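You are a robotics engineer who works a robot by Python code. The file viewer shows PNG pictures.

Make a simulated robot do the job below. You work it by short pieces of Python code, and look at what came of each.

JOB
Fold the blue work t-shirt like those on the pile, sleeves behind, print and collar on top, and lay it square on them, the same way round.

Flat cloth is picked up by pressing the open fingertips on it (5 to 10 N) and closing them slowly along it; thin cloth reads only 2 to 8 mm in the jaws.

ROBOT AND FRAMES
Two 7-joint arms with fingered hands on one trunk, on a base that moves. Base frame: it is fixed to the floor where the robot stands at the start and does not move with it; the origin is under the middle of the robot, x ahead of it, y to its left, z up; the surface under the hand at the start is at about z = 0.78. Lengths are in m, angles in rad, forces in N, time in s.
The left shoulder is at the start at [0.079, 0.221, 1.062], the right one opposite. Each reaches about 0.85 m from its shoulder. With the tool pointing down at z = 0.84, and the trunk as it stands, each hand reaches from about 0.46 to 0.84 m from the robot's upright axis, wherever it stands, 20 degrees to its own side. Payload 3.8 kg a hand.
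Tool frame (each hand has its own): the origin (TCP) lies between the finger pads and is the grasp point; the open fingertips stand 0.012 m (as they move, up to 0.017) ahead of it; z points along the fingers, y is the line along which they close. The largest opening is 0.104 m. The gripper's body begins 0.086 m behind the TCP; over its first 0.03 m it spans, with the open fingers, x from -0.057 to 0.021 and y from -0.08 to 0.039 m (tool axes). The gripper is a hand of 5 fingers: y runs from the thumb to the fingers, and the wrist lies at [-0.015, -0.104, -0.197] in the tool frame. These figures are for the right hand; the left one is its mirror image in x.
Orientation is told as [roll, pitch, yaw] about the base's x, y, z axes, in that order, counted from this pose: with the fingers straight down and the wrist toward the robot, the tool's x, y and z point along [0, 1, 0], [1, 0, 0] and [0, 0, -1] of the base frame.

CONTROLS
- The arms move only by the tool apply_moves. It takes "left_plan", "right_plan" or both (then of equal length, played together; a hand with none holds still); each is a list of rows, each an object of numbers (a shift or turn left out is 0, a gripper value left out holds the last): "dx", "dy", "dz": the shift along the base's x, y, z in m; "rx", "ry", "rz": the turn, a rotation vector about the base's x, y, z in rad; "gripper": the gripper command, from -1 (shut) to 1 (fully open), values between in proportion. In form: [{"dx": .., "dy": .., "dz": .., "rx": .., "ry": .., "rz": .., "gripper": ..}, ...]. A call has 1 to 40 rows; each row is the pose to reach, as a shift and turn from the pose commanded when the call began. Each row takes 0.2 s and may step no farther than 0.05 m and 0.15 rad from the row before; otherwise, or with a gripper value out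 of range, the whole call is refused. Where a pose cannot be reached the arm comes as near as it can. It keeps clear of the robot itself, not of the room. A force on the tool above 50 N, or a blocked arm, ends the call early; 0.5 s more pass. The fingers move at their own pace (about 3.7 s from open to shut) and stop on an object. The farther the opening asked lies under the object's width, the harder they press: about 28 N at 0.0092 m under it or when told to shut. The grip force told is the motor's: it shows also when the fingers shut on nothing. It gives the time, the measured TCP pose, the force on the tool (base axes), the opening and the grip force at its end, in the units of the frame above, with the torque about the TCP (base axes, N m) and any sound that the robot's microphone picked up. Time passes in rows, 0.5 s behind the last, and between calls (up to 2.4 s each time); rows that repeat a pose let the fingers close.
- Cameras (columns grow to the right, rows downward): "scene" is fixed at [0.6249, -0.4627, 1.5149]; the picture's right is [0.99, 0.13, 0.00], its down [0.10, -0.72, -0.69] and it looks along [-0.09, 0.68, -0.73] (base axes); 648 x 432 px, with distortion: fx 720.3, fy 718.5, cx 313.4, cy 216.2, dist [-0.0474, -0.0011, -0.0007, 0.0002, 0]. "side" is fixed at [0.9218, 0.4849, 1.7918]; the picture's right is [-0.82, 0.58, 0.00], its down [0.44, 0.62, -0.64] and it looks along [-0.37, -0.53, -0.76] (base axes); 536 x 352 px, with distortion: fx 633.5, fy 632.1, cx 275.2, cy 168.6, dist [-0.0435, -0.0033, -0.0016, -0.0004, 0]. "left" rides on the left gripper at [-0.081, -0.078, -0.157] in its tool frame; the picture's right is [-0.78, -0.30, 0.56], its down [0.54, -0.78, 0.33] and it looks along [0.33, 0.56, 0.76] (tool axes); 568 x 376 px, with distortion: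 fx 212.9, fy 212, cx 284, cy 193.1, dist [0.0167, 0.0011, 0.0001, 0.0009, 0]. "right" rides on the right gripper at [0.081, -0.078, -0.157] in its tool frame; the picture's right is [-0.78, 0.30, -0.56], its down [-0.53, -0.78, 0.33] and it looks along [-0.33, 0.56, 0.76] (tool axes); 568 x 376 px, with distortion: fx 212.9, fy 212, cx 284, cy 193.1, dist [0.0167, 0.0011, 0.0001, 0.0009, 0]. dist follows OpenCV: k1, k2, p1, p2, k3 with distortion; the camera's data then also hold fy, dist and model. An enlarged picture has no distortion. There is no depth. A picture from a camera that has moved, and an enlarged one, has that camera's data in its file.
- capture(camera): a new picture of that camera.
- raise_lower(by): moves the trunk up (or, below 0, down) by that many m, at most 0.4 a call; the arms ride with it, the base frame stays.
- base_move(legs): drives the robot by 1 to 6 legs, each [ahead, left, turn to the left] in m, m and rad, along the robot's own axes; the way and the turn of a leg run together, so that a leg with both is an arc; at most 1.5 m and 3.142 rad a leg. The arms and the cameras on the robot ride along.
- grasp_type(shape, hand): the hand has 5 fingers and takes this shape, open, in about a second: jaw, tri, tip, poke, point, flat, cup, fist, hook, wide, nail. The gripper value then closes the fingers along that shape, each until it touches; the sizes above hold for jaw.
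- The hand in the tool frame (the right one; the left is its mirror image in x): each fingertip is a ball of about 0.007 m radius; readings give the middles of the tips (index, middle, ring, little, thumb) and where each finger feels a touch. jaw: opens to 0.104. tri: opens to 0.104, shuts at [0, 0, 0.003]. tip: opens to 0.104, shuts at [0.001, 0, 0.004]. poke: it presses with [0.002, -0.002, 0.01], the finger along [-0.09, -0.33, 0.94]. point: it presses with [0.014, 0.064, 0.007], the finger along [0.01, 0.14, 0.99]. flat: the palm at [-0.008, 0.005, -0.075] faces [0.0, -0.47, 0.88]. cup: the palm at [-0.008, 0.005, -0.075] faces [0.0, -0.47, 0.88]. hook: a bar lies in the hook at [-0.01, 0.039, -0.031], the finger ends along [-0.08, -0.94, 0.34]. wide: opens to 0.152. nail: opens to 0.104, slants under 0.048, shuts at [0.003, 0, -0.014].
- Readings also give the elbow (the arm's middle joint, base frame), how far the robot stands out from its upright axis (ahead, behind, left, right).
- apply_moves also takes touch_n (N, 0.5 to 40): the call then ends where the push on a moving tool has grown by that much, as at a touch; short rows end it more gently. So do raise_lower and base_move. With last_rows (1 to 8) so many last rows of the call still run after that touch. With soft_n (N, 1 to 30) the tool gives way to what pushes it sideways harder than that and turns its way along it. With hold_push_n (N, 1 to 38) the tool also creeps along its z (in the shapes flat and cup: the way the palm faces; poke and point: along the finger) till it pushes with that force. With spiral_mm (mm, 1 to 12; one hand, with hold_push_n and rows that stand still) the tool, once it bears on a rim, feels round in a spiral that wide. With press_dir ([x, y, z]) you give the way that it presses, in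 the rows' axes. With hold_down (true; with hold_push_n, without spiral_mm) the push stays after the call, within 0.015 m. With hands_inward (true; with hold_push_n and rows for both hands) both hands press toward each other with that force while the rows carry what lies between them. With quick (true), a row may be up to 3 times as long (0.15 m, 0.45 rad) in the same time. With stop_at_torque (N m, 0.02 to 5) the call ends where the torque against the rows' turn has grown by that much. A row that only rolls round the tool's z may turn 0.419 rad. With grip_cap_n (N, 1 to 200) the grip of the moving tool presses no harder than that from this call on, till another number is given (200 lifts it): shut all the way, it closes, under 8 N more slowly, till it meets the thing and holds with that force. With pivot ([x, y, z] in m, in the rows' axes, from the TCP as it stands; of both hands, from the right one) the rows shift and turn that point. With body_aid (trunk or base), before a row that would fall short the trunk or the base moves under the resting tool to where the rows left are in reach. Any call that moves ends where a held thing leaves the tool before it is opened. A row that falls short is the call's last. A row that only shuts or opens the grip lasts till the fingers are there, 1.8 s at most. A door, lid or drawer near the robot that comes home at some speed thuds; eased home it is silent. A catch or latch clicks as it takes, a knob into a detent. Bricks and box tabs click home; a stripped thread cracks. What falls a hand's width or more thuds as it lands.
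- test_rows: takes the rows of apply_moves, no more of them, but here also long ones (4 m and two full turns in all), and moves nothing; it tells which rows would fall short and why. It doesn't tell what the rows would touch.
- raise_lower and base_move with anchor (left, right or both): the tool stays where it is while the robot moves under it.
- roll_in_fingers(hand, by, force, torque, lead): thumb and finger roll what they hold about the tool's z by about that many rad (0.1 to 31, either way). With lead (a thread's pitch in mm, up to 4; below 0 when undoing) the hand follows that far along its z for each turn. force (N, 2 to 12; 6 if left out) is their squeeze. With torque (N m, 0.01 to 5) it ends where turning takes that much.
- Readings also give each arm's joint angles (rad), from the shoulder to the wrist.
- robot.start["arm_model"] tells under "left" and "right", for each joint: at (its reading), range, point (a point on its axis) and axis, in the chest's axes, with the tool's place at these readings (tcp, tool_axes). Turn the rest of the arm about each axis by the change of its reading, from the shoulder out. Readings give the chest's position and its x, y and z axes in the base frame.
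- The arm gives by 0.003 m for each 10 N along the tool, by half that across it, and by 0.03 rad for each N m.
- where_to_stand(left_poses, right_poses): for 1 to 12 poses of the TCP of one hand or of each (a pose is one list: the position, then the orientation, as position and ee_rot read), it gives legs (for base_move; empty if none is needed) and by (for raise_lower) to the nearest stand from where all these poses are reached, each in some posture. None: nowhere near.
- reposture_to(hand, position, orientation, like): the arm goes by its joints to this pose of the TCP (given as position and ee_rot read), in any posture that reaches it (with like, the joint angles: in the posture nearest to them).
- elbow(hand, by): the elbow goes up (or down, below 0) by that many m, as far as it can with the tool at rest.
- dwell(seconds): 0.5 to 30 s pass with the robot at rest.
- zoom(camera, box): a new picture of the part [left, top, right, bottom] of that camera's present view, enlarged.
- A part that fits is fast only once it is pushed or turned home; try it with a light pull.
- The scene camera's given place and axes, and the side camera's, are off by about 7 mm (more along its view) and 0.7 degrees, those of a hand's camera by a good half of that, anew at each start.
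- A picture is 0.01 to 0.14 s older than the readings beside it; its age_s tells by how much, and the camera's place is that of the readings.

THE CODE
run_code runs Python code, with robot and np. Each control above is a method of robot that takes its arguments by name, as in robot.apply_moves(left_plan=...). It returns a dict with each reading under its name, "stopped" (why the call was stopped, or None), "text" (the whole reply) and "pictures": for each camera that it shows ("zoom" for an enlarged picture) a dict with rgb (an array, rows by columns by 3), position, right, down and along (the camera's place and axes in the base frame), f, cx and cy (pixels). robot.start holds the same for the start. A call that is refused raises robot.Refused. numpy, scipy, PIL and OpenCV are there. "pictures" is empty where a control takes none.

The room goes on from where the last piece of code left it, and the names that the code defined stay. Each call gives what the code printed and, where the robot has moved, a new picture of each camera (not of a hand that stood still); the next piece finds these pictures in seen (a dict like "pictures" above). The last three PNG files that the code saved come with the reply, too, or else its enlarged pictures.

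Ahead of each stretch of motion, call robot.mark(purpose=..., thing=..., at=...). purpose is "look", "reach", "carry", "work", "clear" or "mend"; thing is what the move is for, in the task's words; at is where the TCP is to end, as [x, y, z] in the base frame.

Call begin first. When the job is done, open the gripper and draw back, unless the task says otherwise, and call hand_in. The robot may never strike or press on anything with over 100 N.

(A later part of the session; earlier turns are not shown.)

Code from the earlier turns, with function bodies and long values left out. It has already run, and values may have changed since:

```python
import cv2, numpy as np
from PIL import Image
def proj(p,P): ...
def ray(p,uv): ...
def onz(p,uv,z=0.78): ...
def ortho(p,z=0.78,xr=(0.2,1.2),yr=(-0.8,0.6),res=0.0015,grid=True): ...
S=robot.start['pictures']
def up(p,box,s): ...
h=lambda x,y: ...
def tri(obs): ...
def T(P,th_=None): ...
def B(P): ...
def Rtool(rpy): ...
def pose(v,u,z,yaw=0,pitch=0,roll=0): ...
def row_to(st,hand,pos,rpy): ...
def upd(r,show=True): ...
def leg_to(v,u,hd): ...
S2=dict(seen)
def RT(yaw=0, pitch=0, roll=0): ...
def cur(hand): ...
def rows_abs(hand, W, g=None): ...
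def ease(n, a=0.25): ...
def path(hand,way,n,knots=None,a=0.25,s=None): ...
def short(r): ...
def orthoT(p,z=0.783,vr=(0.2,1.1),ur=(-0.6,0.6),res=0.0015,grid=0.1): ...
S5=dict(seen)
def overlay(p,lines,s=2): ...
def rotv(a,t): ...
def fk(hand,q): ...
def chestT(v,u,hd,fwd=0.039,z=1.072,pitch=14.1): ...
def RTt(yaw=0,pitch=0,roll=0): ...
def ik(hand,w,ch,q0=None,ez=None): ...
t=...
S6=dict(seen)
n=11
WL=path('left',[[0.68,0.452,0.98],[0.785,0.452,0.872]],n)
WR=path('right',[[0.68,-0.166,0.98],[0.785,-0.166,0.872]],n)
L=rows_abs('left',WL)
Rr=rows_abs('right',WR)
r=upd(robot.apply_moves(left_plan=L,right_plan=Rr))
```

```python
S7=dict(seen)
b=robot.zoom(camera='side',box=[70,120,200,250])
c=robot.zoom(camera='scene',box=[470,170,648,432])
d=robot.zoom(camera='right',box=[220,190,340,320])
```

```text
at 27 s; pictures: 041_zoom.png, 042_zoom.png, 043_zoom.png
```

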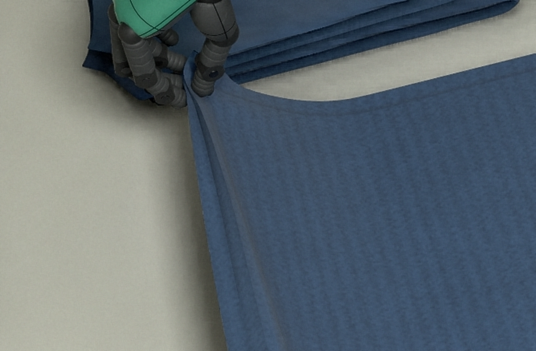

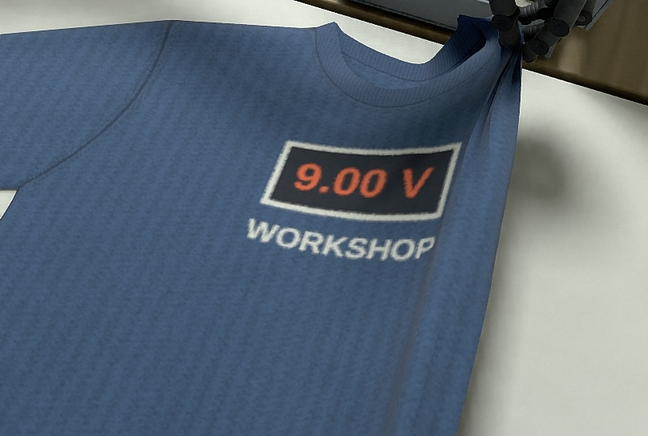

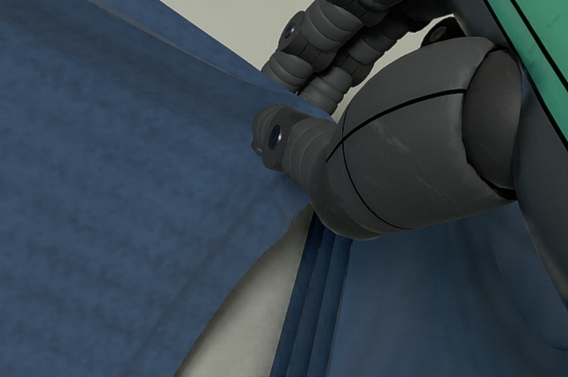

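```python
n=7
WL=path('left',[[0.822,0.452,0.84],[0.846,0.449,0.806]],n);WR=path('right',[[0.822,-0.166,0.84],[0.846,-0.163,0.806]],n)
L=rows_abs('left',WL);Rr=rows_abs('right',WR)
t=robot.test_rows(left_plan=L,right_plan=Rr);print(short(t))
if 'every row' in t['text']:
    r=upd(robot.apply_moves(left_plan=L,right_plan=Rr))
    robot.mark(purpose='clear',thing='blue work t-shirt',at=list(B([0.846,0.449,0.81])))
    g=np.linspace(-1,-0.3,7)[1:]
    L=[dict(gripper=float(x),dz=0.001*(i+1)) for i,x in enumerate(g)]
    r=upd(robot.apply_moves(left_plan=L,right_plan=L))
```

```text
every row is in reach
t 28.5 stopped None
left T [0.8454 0.4492 0.8058] rpy [-0.3 -0.1  0.2] F [-0.3, -0.8, 0.0] w 0.0006 g 27.8 elbow [0.4111 0.4684 0.991 ]
right T [ 0.8451 -0.1633  0.806 ] rpy [-0.1  0.1  0.1] F [0.3, 0.7, -0.1] w 0.0066 g 28.4 elbow [ 0.4118 -0.1797  1.0028]
base [0.041 0.144] 0.2 out [0.86, 0.37, 0.39, 0.38] chest [0.0994 0.1461 1.0252]
t 30.4 stopped None
left T [0.8461 0.4496 0.812 ] rpy [-0.2 -0.1  0.3] F [0.0, 0.1, -0.2] w 0.0363 g 0.1 elbow [0.4125 0.4662 0.9941]
right T [ 0.8454 -0.1634  0.8119] rpy [-0.1  0.1  0.1] F [0.2, 0.0, 0.1] w 0.0361 g 0.0 elbow [ 0.4119 -0.1798  1.0052]
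base [0.041 0.144] 0.2 out [0.87, 0.37, 0.38, 0.38] chest [0.0994 0.146  1.0252]
at 30 s; pictures: scene, right, left, side
```

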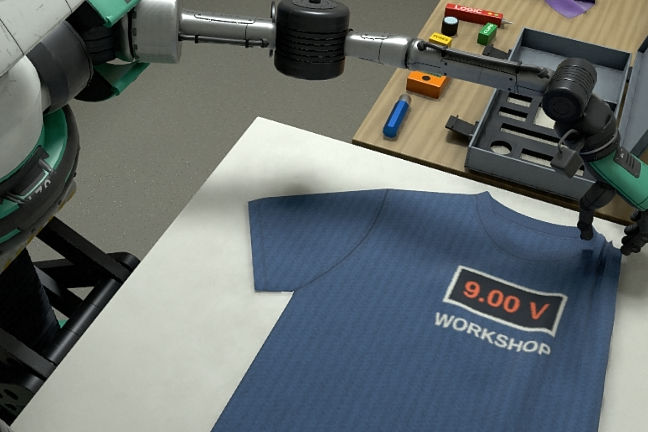

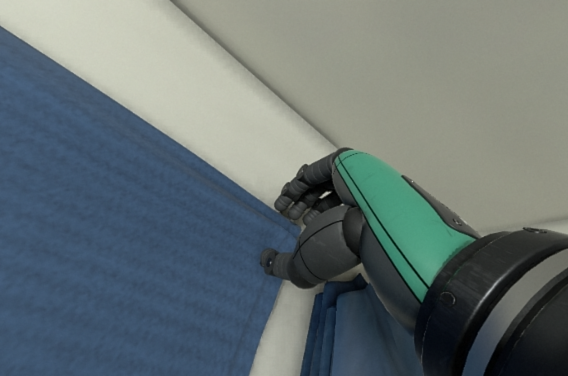

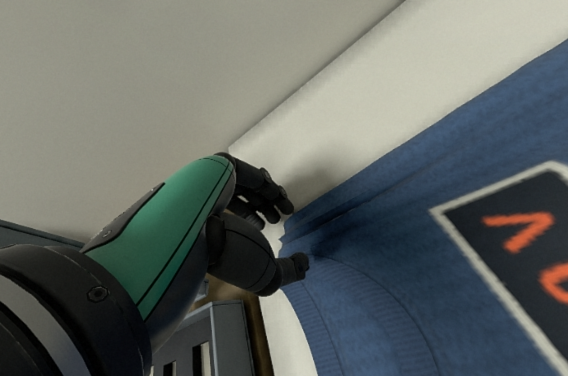

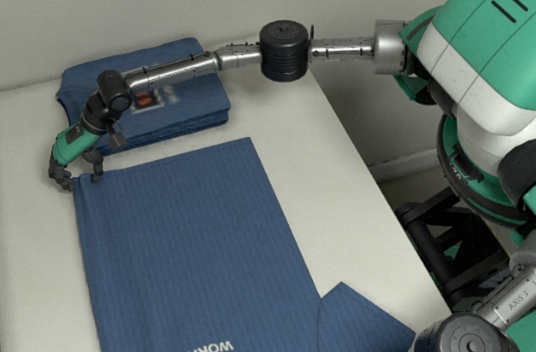

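```python
S8=dict(seen)
Image.fromarray(np.vstack([orthoT(S8['scene'],z=0.787,vr=(0.3,0.95),ur=(-0.3,0.56),res=0.0012,grid=0.05),orthoT(S8['side'],z=0.787,vr=(0.3,0.95),ur=(-0.3,0.56),res=0.0012,grid=0.05)])).save('a.png')
Image.fromarray(robot.zoom(camera='scene',box=[500,180,648,330])['pictures']['zoom']['rgb']).save('b.png')
Image.fromarray(robot.zoom(camera='side',box=[40,130,170,260])['pictures']['zoom']['rgb']).save('c.png')
```

```text
at 30 s; pictures: a.png, b.png, c.png
```

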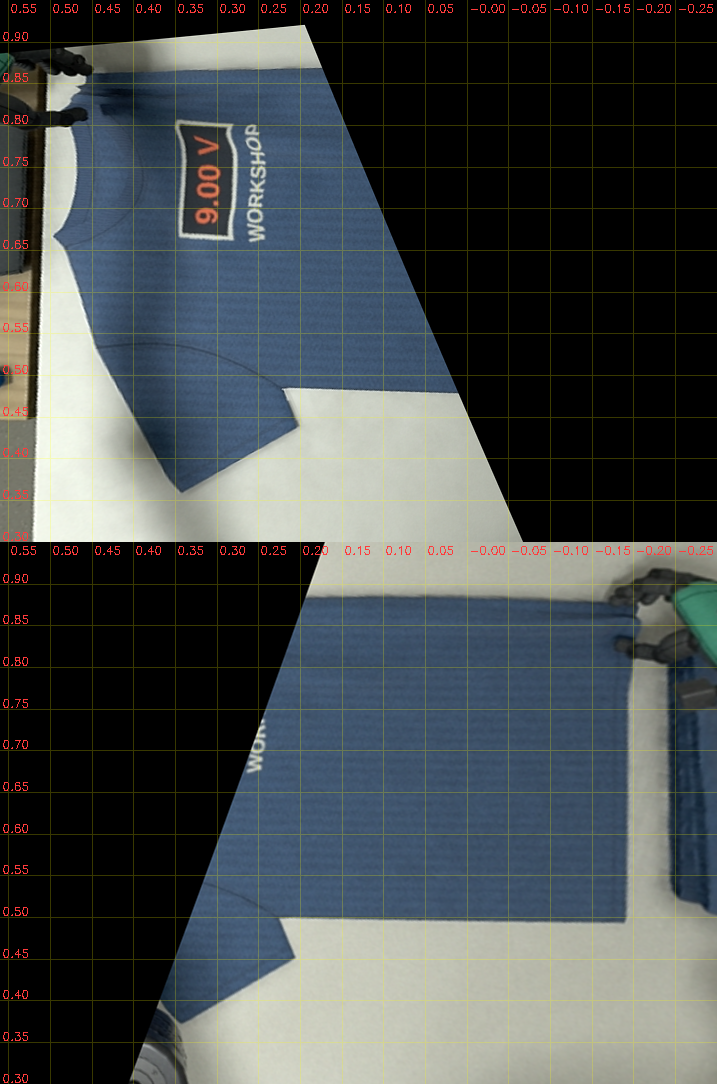

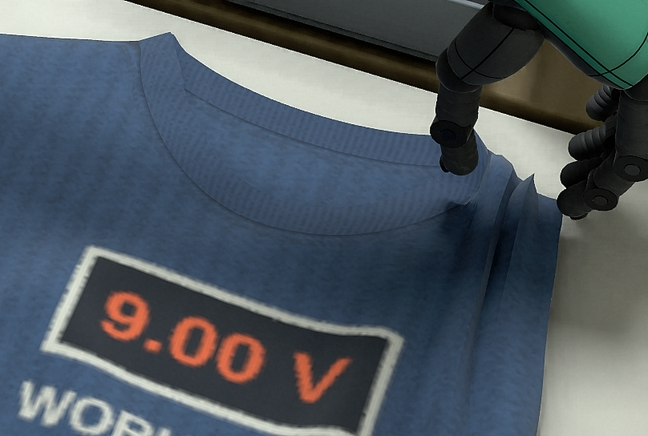

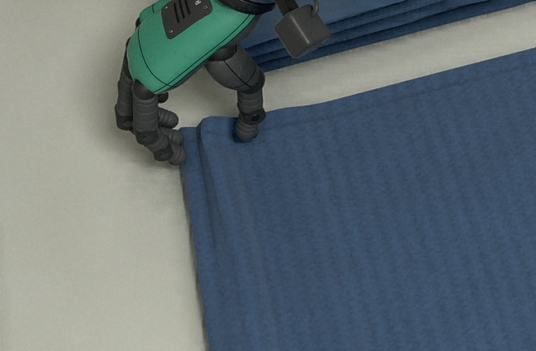

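```python
robot.mark(purpose='reach',thing='blue work t-shirt',at=list(B([0.623,0.445,0.795])))
n=14
kn=[0,0.22,0.5,0.8,1]
WL=path('left',[[0.84,0.449,0.85],[0.74,0.447,0.865],[0.635,0.445,0.835],[0.623,0.445,0.802]],n,knots=kn,a=0.2)
WR=path('right',[[0.84,-0.163,0.85],[0.74,-0.161,0.865],[0.633,-0.158,0.835],[0.621,-0.158,0.802]],n,knots=kn,a=0.2)
g=np.interp(np.arange(n),[0,3,10],[-0.3,-0.3,0.15])
L=rows_abs('left',WL,g);Rr=rows_abs('right',WR,g)
t=robot.test_rows(left_plan=L,right_plan=Rr);print(short(t))
if 'every row' in t['text']:
    r=upd(robot.apply_moves(left_plan=L,right_plan=Rr))
```

```text
every row is in reach
t 33.7 stopped None
left T [0.6227 0.4447 0.8021] rpy [-0.4  0.  -0.2] F [0.1, 0.1, -0.2] w 0.0575 g 0.1 elbow [0.2417 0.6407 0.9879]
right T [ 0.621  -0.1583  0.8024] rpy [-0.1 -0.2  0. ] F [0.4, -0.1, 0.1] w 0.0587 g 0.2 elbow [ 0.2389 -0.3504  1.0122]
base [0.041 0.144] 0.2 out [0.65, 0.37, 0.56, 0.56] chest [0.0999 0.1463 1.0245]
at 34 s; pictures: scene, right, left, side
```

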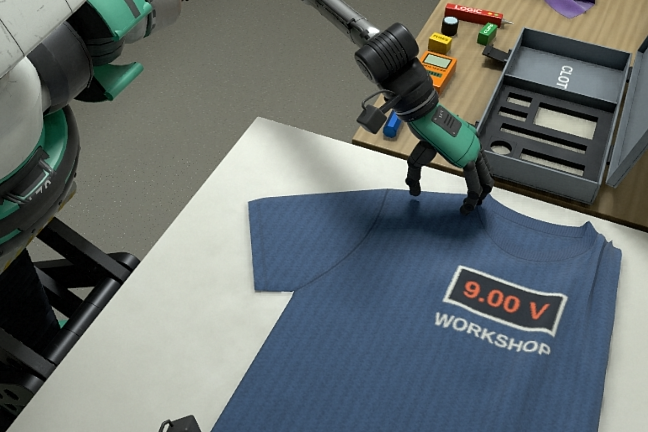

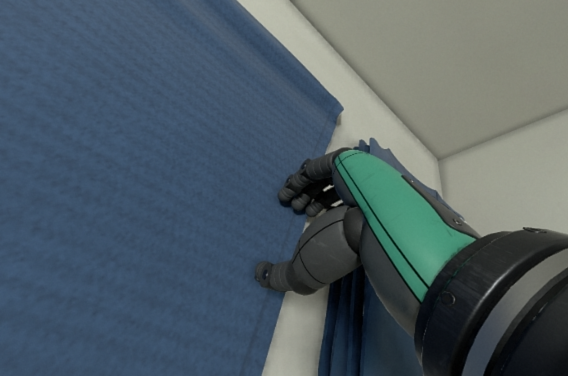

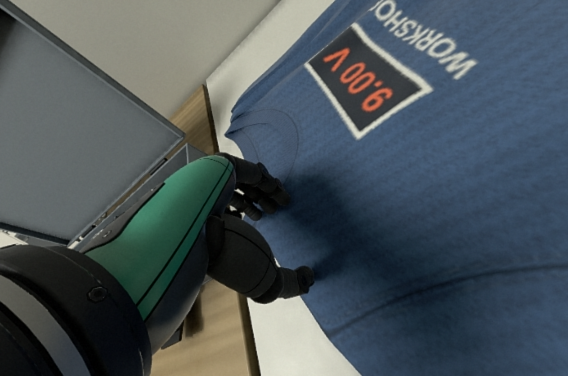

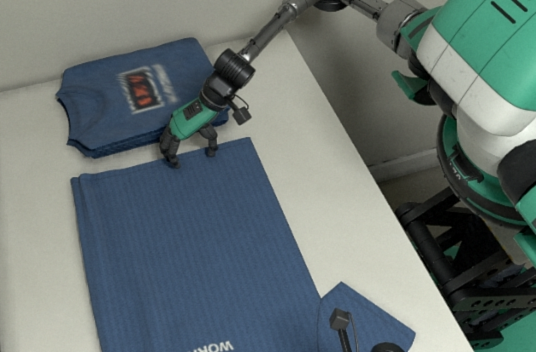

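```python
S9=dict(seen)
robot.mark(purpose='work',thing='blue work t-shirt',at=list(B([0.65,0.445,0.792])))
g=np.array([0.15]*8+list(np.linspace(0.15,-1,17)[1:])+[-1]*2)
sh=np.clip((0.15-g)*0.026,0,0.027)
L=[dict(gripper=float(x),dx=float(B([s,0,0])[0]),dy=float(B([s,0,0])[1])) for x,s in zip(g,sh)]
r=upd(robot.apply_moves(left_plan=L,right_plan=L,hold_push_n=7))
print(r['left_fingertips'],r['right_fingertips'])
```

```text
t 39.4 stopped None
left T [0.6495 0.4436 0.7903] rpy [-0.5 -0.5 -0.4] F [-0.8, -1.4, 6.1] w 0.0083 g 27.9 elbow [0.2629 0.6307 0.9789]
right T [ 0.6473 -0.1578  0.7949] rpy [ 0.3 -0.4  0. ] F [-1.0, -1.1, 8.1] w 0.0088 g 28.7 elbow [ 0.2605 -0.3415  1.0089]
base [0.041  0.1439] 0.2 out [0.66, 0.37, 0.56, 0.56] chest [0.0979 0.1457 1.0245]
[[-0.0038, 0.0146, 0.0038], [0.0114, 0.0108, 0.0033], [0.0275, 0.0073, -0.0001], [0.0414, 0.0099, -0.0121], [-0.0024, -0.0022, 0.0002]] [[0.0087, 0.0129, 0.0039], [-0.0109, 0.0092, 0.0014], [-0.0276, 0.008, 0.0001], [-0.0414, 0.0104, -0.012], [0.0033, -0.0013, -0.0004]]
at 40 s; pictures: scene, right, left, side
```

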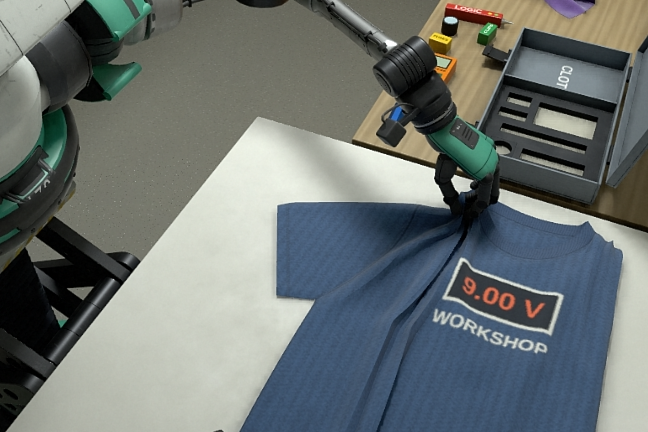

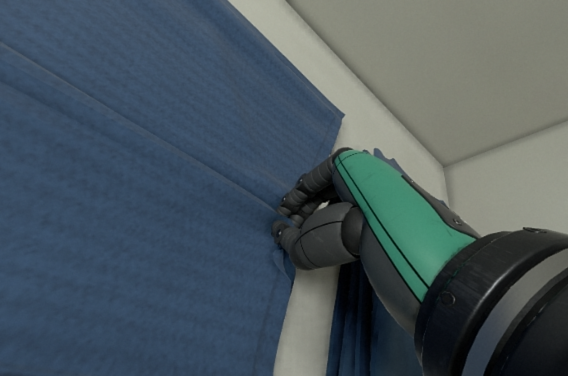

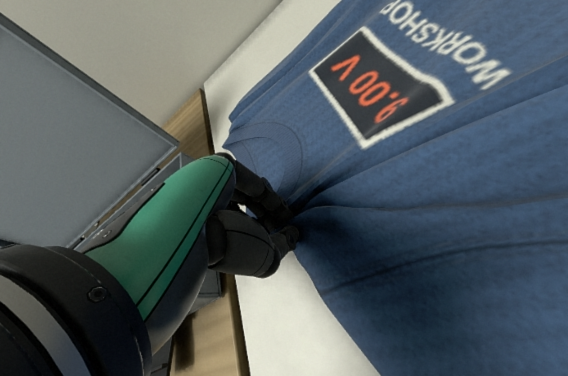

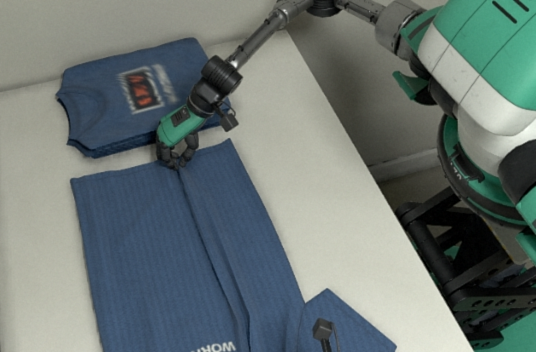

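```python
S10=dict(seen)
robot.mark(purpose='work',thing='blue work t-shirt',at=list(B([0.882,0.452,1.03])))
n=15
WL=path('left',[[0.665,0.446,0.82,0,-3,0],[0.765,0.450,0.92,0,-17,0],[0.882,0.452,1.03,0,-32,0]],n)
WR=path('right',[[0.663,-0.160,0.822,0,-3,0],[0.763,-0.164,0.92,0,-17,0],[0.88,-0.166,1.03,0,-32,0]],n)
L=rows_abs('left',WL);Rr=rows_abs('right',WR)
t=robot.test_rows(left_plan=L,right_plan=Rr);print(short(t))
if 'every row' in t['text']:
    r=upd(robot.apply_moves(left_plan=L,right_plan=Rr))
```

```text
every row is in reach
t 43.9 stopped None
left T [0.8828 0.4527 1.0245] rpy [  0.3 -31.2   0.4] F [-0.4, -2.1, -0.9] w 0.0056 g 28.6 elbow [0.3862 0.5213 1.026 ]
right T [ 0.8813 -0.1652  1.0251] rpy [ -0.1 -31.6   0.3] F [0.6, 1.7, -0.3] w 0.0015 g 27.9 elbow [ 0.3759 -0.2412  1.0551]
base [0.041 0.144] 0.2 out [0.87, 0.37, 0.45, 0.45] chest [0.1    0.1461 1.0244]
at 44 s; pictures: scene, right, left, side
```

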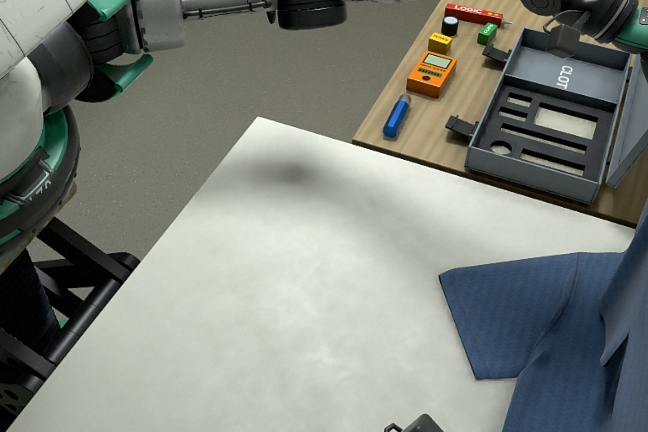

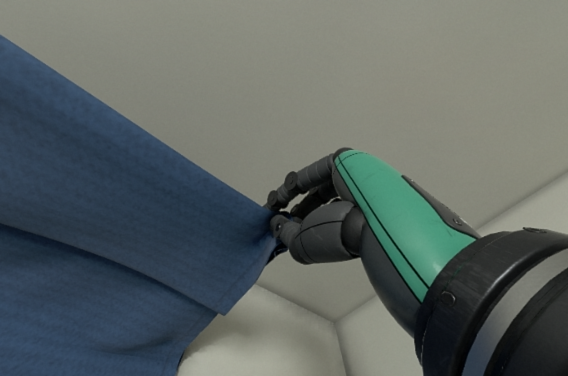

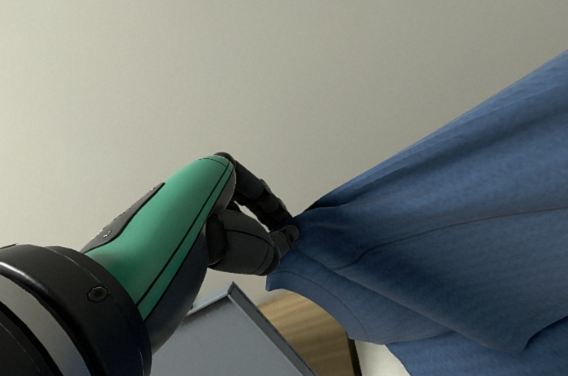

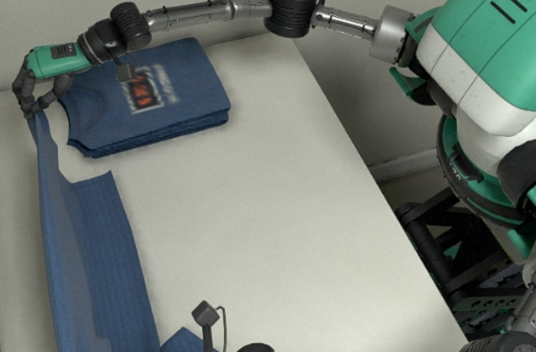

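```python
S11=dict(seen)
Image.fromarray(np.vstack([orthoT(S11['scene'],z=0.785,vr=(0.55,1.0),ur=(-0.3,0.56),res=0.0012,grid=0.05),orthoT(S11['side'],z=0.785,vr=(0.55,1.0),ur=(-0.3,0.56),res=0.0012,grid=0.05)])).save('a.png')
Image.fromarray(robot.zoom(camera='scene',box=[420,220,648,432])['pictures']['zoom']['rgb']).save('b.png')
Image.fromarray(robot.zoom(camera='left',box=[260,190,568,376])['pictures']['zoom']['rgb']).save('c.png')
```

```text
at 45 s; pictures: a.png, b.png, c.png
```

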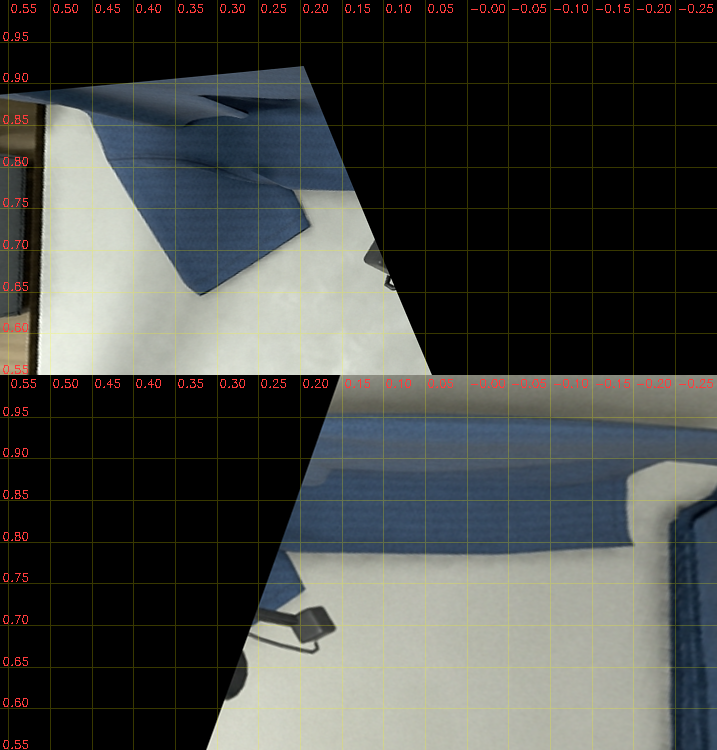

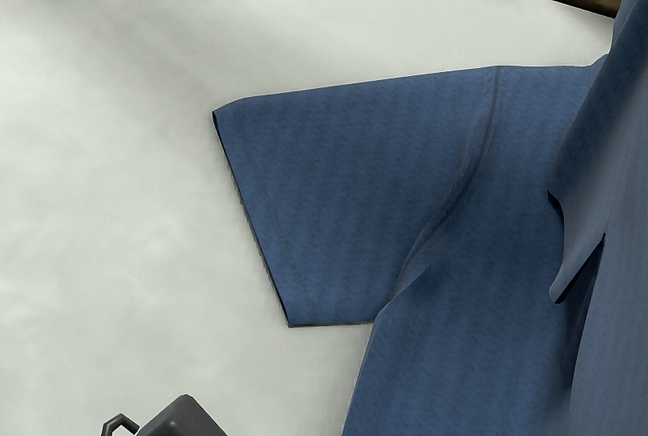

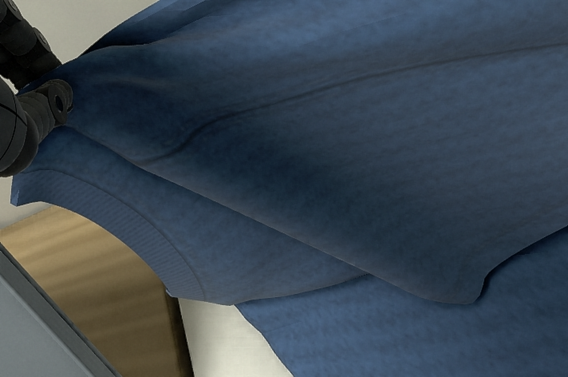

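```python
robot.mark(purpose='work',thing='blue work t-shirt',at=list(B([0.65,0.449,0.808])))
n=13
WL=path('left',[[0.858,0.453,1.012,0,-32,0],[0.715,0.453,0.868,0,-28,0]],n)
WR=path('right',[[0.856,-0.166,1.012,0,-32,0],[0.713,-0.166,0.868,0,-28,0]],n)
L=rows_abs('left',WL);Rr=rows_abs('right',WR)
t=robot.test_rows(left_plan=L,right_plan=Rr);print(short(t))
if 'every row' in t['text']:
    r=upd(robot.apply_moves(left_plan=L,right_plan=Rr))
```

```text
every row is in reach
t 48.3 stopped None
left T [0.7144 0.4533 0.8687] rpy [ -0.3 -28.4   0.2] F [-0.2, -1.4, -0.3] w 0.0056 g 27.8 elbow [0.2455 0.6373 0.9759]
right T [ 0.7128 -0.1665  0.8676] rpy [ -0.2 -28.1  -0.3] F [0.4, 1.5, -0.4] w 0.0015 g 27.7 elbow [ 0.2443 -0.3478  1.003 ]
base [0.041 0.144] 0.2 out [0.71, 0.37, 0.56, 0.56] chest [0.0991 0.1463 1.026 ]
at 49 s; pictures: scene, right, left, side
```

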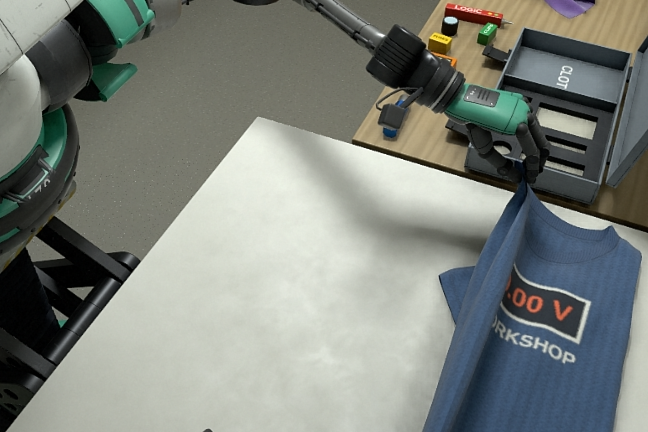

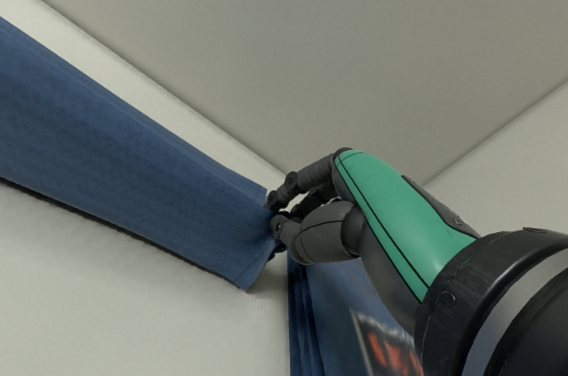

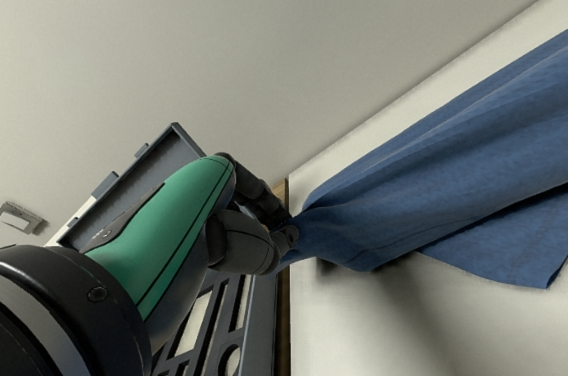

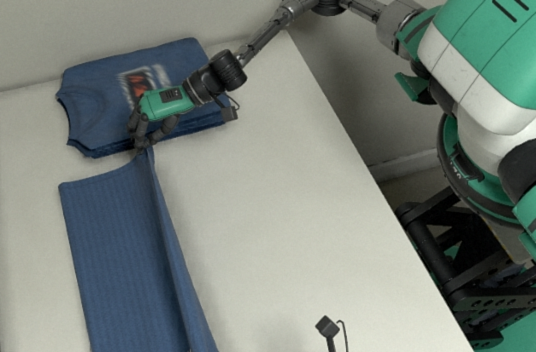

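```python
S12=dict(seen)
Image.fromarray(np.vstack([orthoT(S12['scene'],z=0.79,vr=(0.55,1.0),ur=(-0.3,0.56),res=0.0012,grid=0.05),orthoT(S12['side'],z=0.79,vr=(0.55,1.0),ur=(-0.3,0.56),res=0.0012,grid=0.05)])).save('a.png')
Image.fromarray(robot.zoom(camera='right',box=[130,160,330,320])['pictures']['zoom']['rgb']).save('b.png')
Image.fromarray(np.hstack([orthoT(S12['left'],z=0.783,vr=(0.55,0.95),ur=(0.14,0.56),res=0.001,grid=0.05),orthoT(S12['right'],z=0.783,vr=(0.55,0.95),ur=(-0.28,0.14),res=0.001,grid=0.05)])).save('c.png')
```

```text
at 52 s; pictures: a.png, b.png, c.png
```

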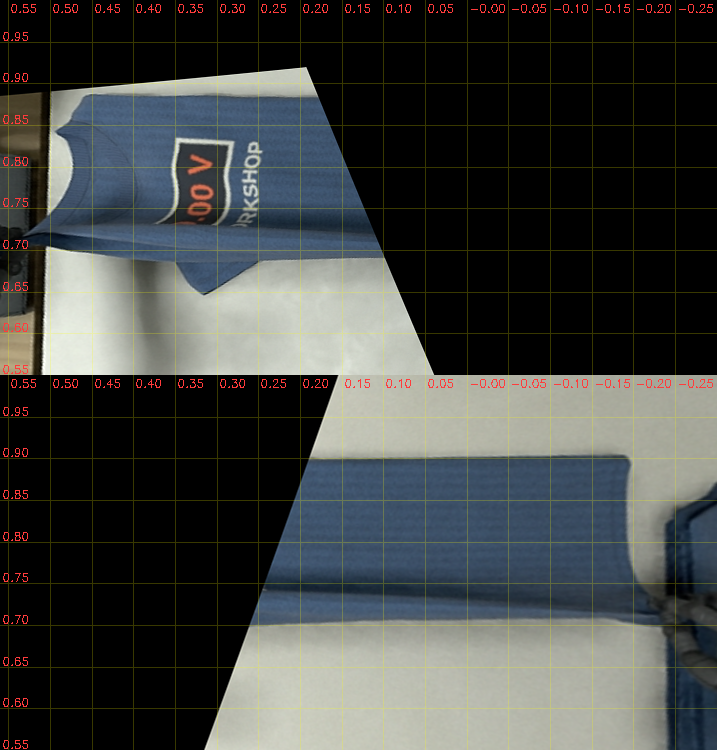

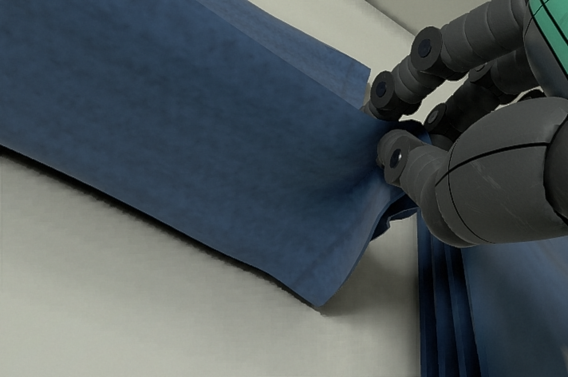

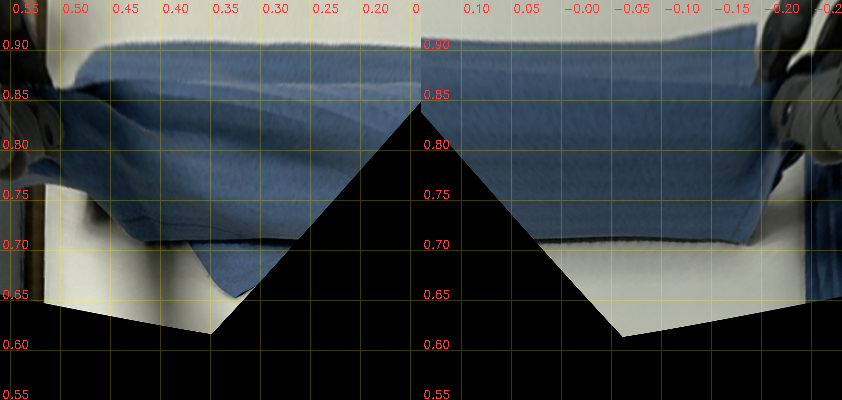

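```python
n=7
WL=path('left',[[0.688,0.453,0.853,0,-28,0],[0.667,0.450,0.809,0,-28,0]],n)
WR=path('right',[[0.686,-0.166,0.852,0,-28,0],[0.666,-0.163,0.809,0,-28,0]],n)
L=rows_abs('left',WL);Rr=rows_abs('right',WR)
r=upd(robot.apply_moves(left_plan=L,right_plan=Rr))
```

```text
t 56.9 stopped None
left T [0.6666 0.4502 0.8089] rpy [ -0.1 -27.8   0. ] F [-0.1, -0.8, 0.0] w 0.0056 g 27.8 elbow [0.2112 0.6486 0.9759]
right T [ 0.6653 -0.1629  0.8097] rpy [ -0.3 -28.1   0.2] F [0.6, 0.9, 0.0] w 0.0014 g 27.9 elbow [ 0.2111 -0.3578  0.995 ]
base [0.041 0.144] 0.2 out [0.66, 0.37, 0.57, 0.57] chest [0.0989 0.1464 1.026 ]
at 57 s; pictures: scene, right, left, side
```

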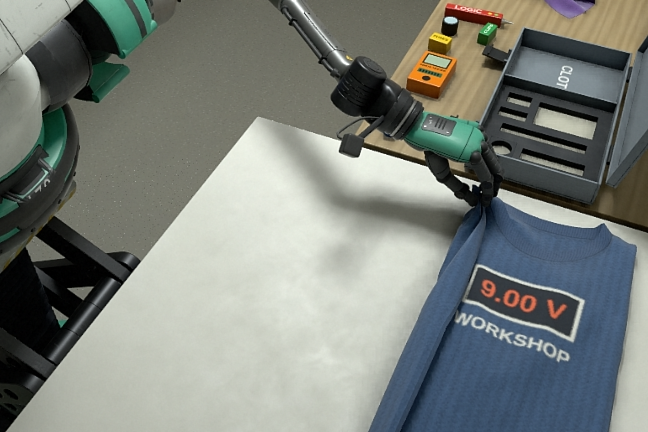

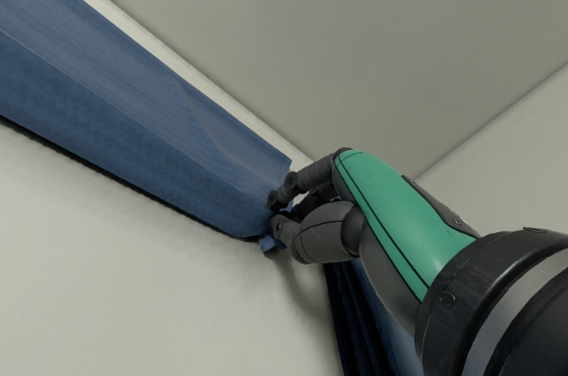

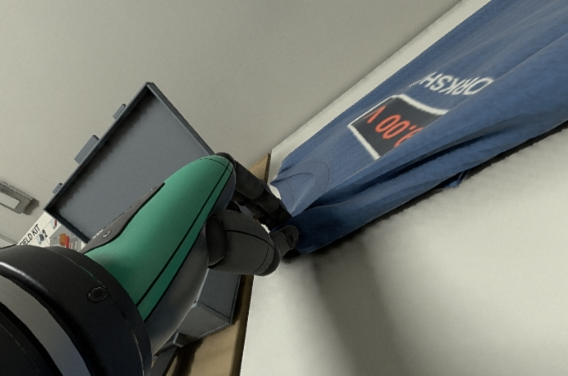

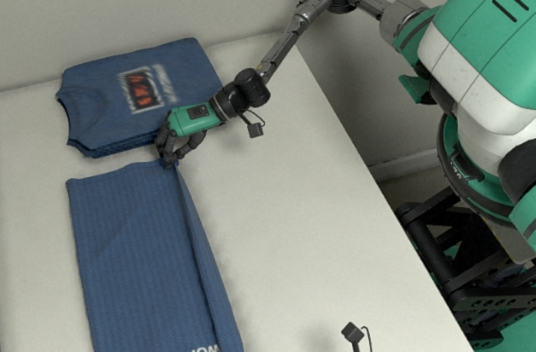

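```python
S13=dict(seen)
Image.fromarray(np.vstack([orthoT(S13['scene'],z=0.795,vr=(0.55,1.0),ur=(-0.3,0.56),res=0.0012,grid=0.05),orthoT(S13['side'],z=0.795,vr=(0.55,1.0),ur=(-0.3,0.56),res=0.0012,grid=0.05)])).save('a.png')
Image.fromarray(robot.zoom(camera='right',box=[180,160,340,290])['pictures']['zoom']['rgb']).save('b.png')
Image.fromarray(robot.zoom(camera='scene',box=[380,170,648,400])['pictures']['zoom']['rgb']).save('c.png')
```

```text
at 57 s; pictures: a.png, b.png, c.png
```

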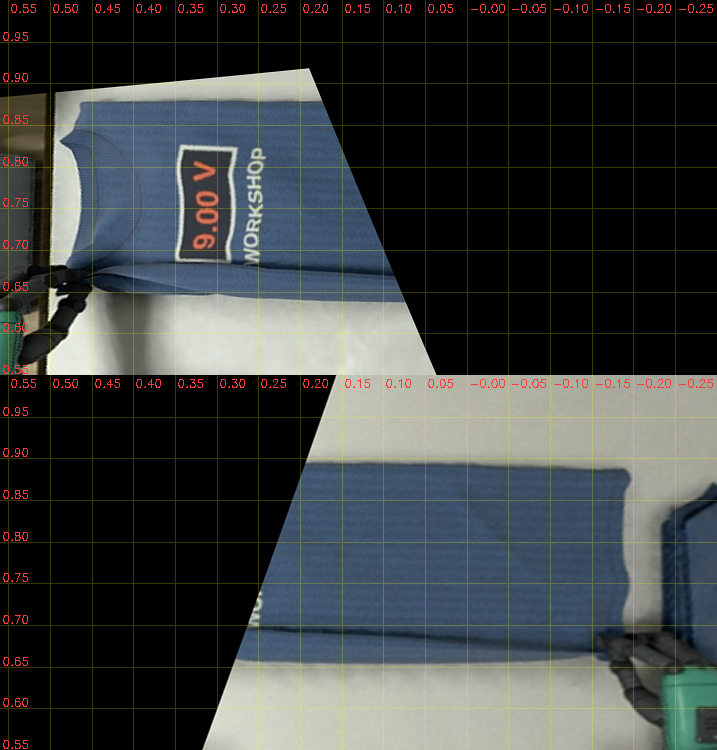

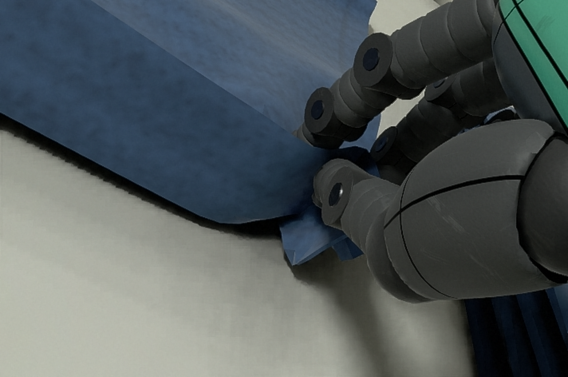

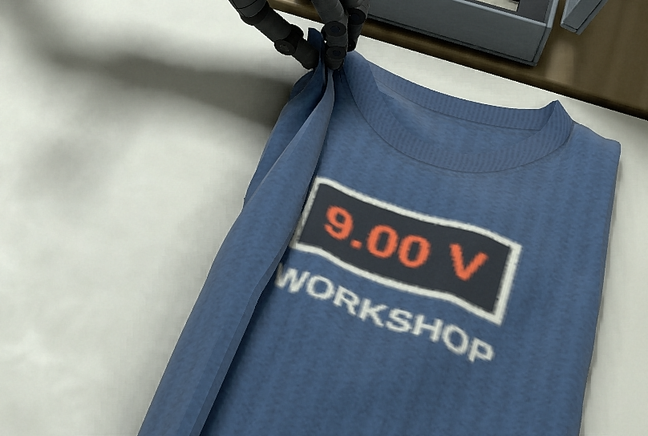

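```python
robot.mark(purpose='clear',thing='blue work t-shirt',at=list(B([0.60,0.449,0.86])))
v=[0.659,0.651,0.646,0.642,0.636,0.629,0.621,0.612,0.604,0.60]
z=[0.809,0.808,0.807,0.807,0.807,0.808,0.811,0.820,0.838,0.855]
g=[-1,-1,-0.9,-0.8,-0.7,-0.6,-0.5,-0.4,-0.3,-0.2]
WL=[[a,0.451,b,0,-28,0] for a,b in zip(v,z)];WR=[[a-0.001,-0.164,b,0,-28,0] for a,b in zip(v,z)]
r=upd(robot.apply_moves(left_plan=rows_abs('left',WL,g),right_plan=rows_abs('right',WR,g)))
```

```text
t 59.5 stopped None
left T [0.6002 0.4514 0.8545] rpy [ -0.1 -28.2   0. ] F [0.2, 0.1, -0.3] w 0.04 g 0.0 elbow [0.1513 0.6604 1.0201]
right T [ 0.5991 -0.1643  0.8545] rpy [  0.2 -27.8   0.1] F [0.0, 0.0, -0.2] w 0.0382 g 0.0 elbow [ 0.1464 -0.3684  1.016 ]
base [0.041 0.144] 0.2 out [0.6, 0.37, 0.58, 0.58] chest [0.0991 0.1463 1.0259]
at 59 s; pictures: scene, right, left, side
```

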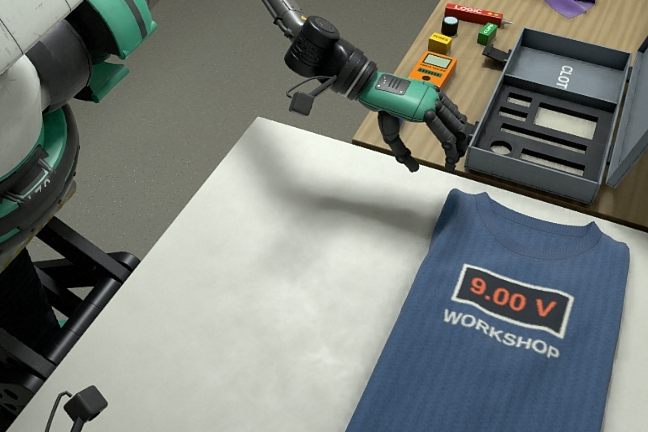

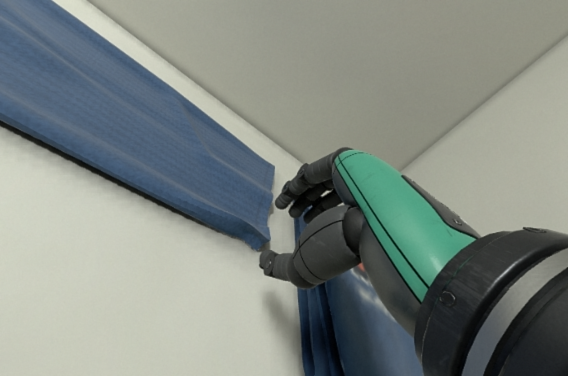

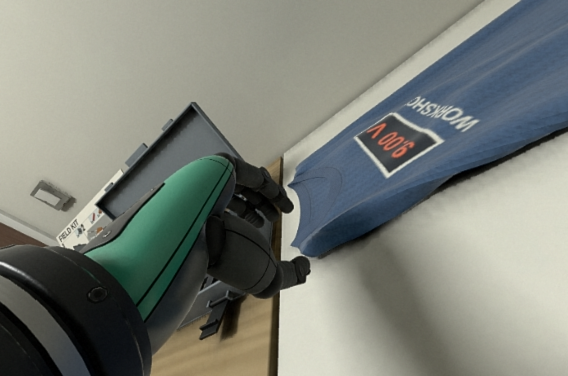

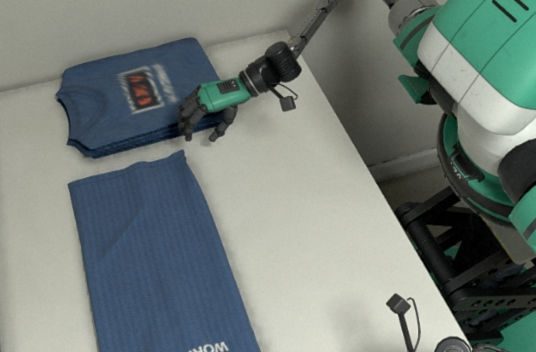

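```python
S14=dict(seen)
Image.fromarray(np.vstack([orthoT(S14['scene'],z=0.795,vr=(0.55,0.95),ur=(-0.3,0.56),res=0.001,grid=0.05),orthoT(S14['side'],z=0.795,vr=(0.55,0.95),ur=(-0.3,0.56),res=0.001,grid=0.05)])).save('a.png')
Image.fromarray(robot.zoom(camera='right',box=[160,140,320,280])['pictures']['zoom']['rgb']).save('b.png')
Image.fromarray(robot.zoom(camera='left',box=[270,90,568,290])['pictures']['zoom']['rgb']).save('c.png')
```

```text
at 59 s; pictures: a.png, b.png, c.png
```

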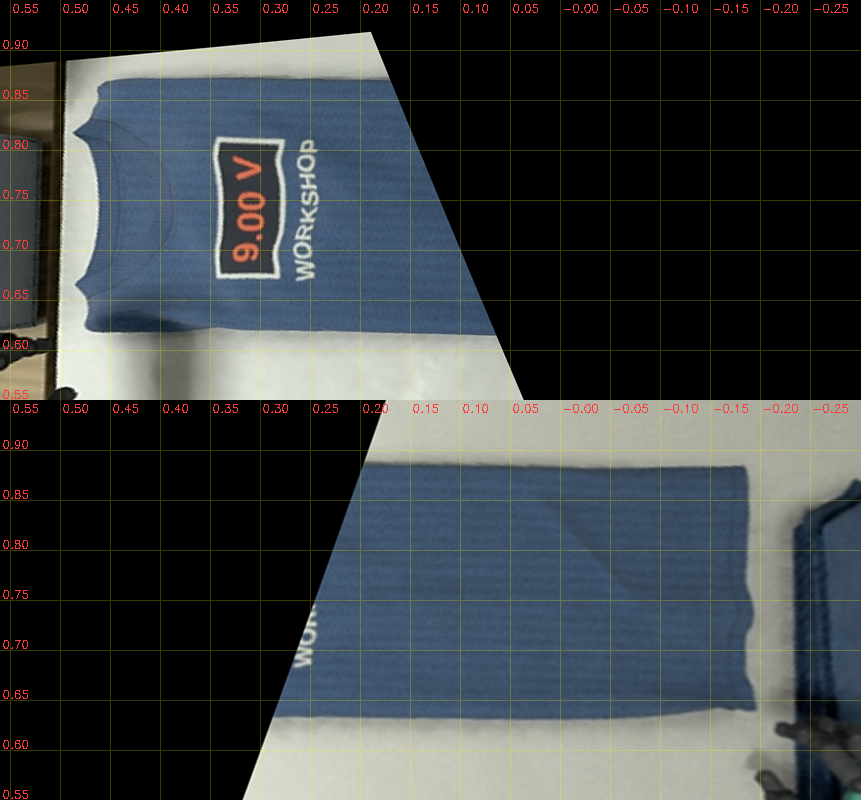

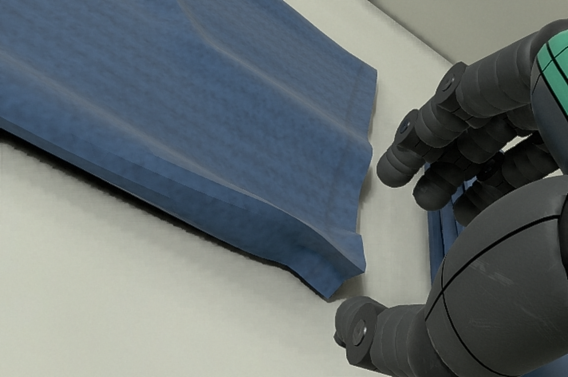

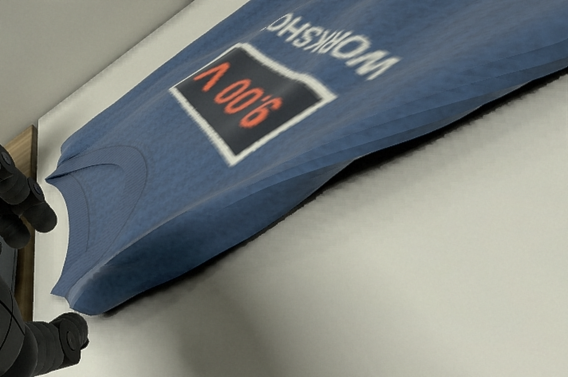

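```python
Image.fromarray(np.hstack([up(S5['right'],(210,170,380,376),4),up(S6['right'],(210,170,380,376),4)])).save('a.png')
Image.fromarray(np.hstack([up(S2['right'],(270,140,440,376),3),up(S9['right'],(320,110,490,346),3)])).save('b.png')
Image.fromarray(up(S['side'],(40,20,250,170),6)).save('c.png')
```

```text
at 59 s; pictures: a.png, b.png, c.png
```

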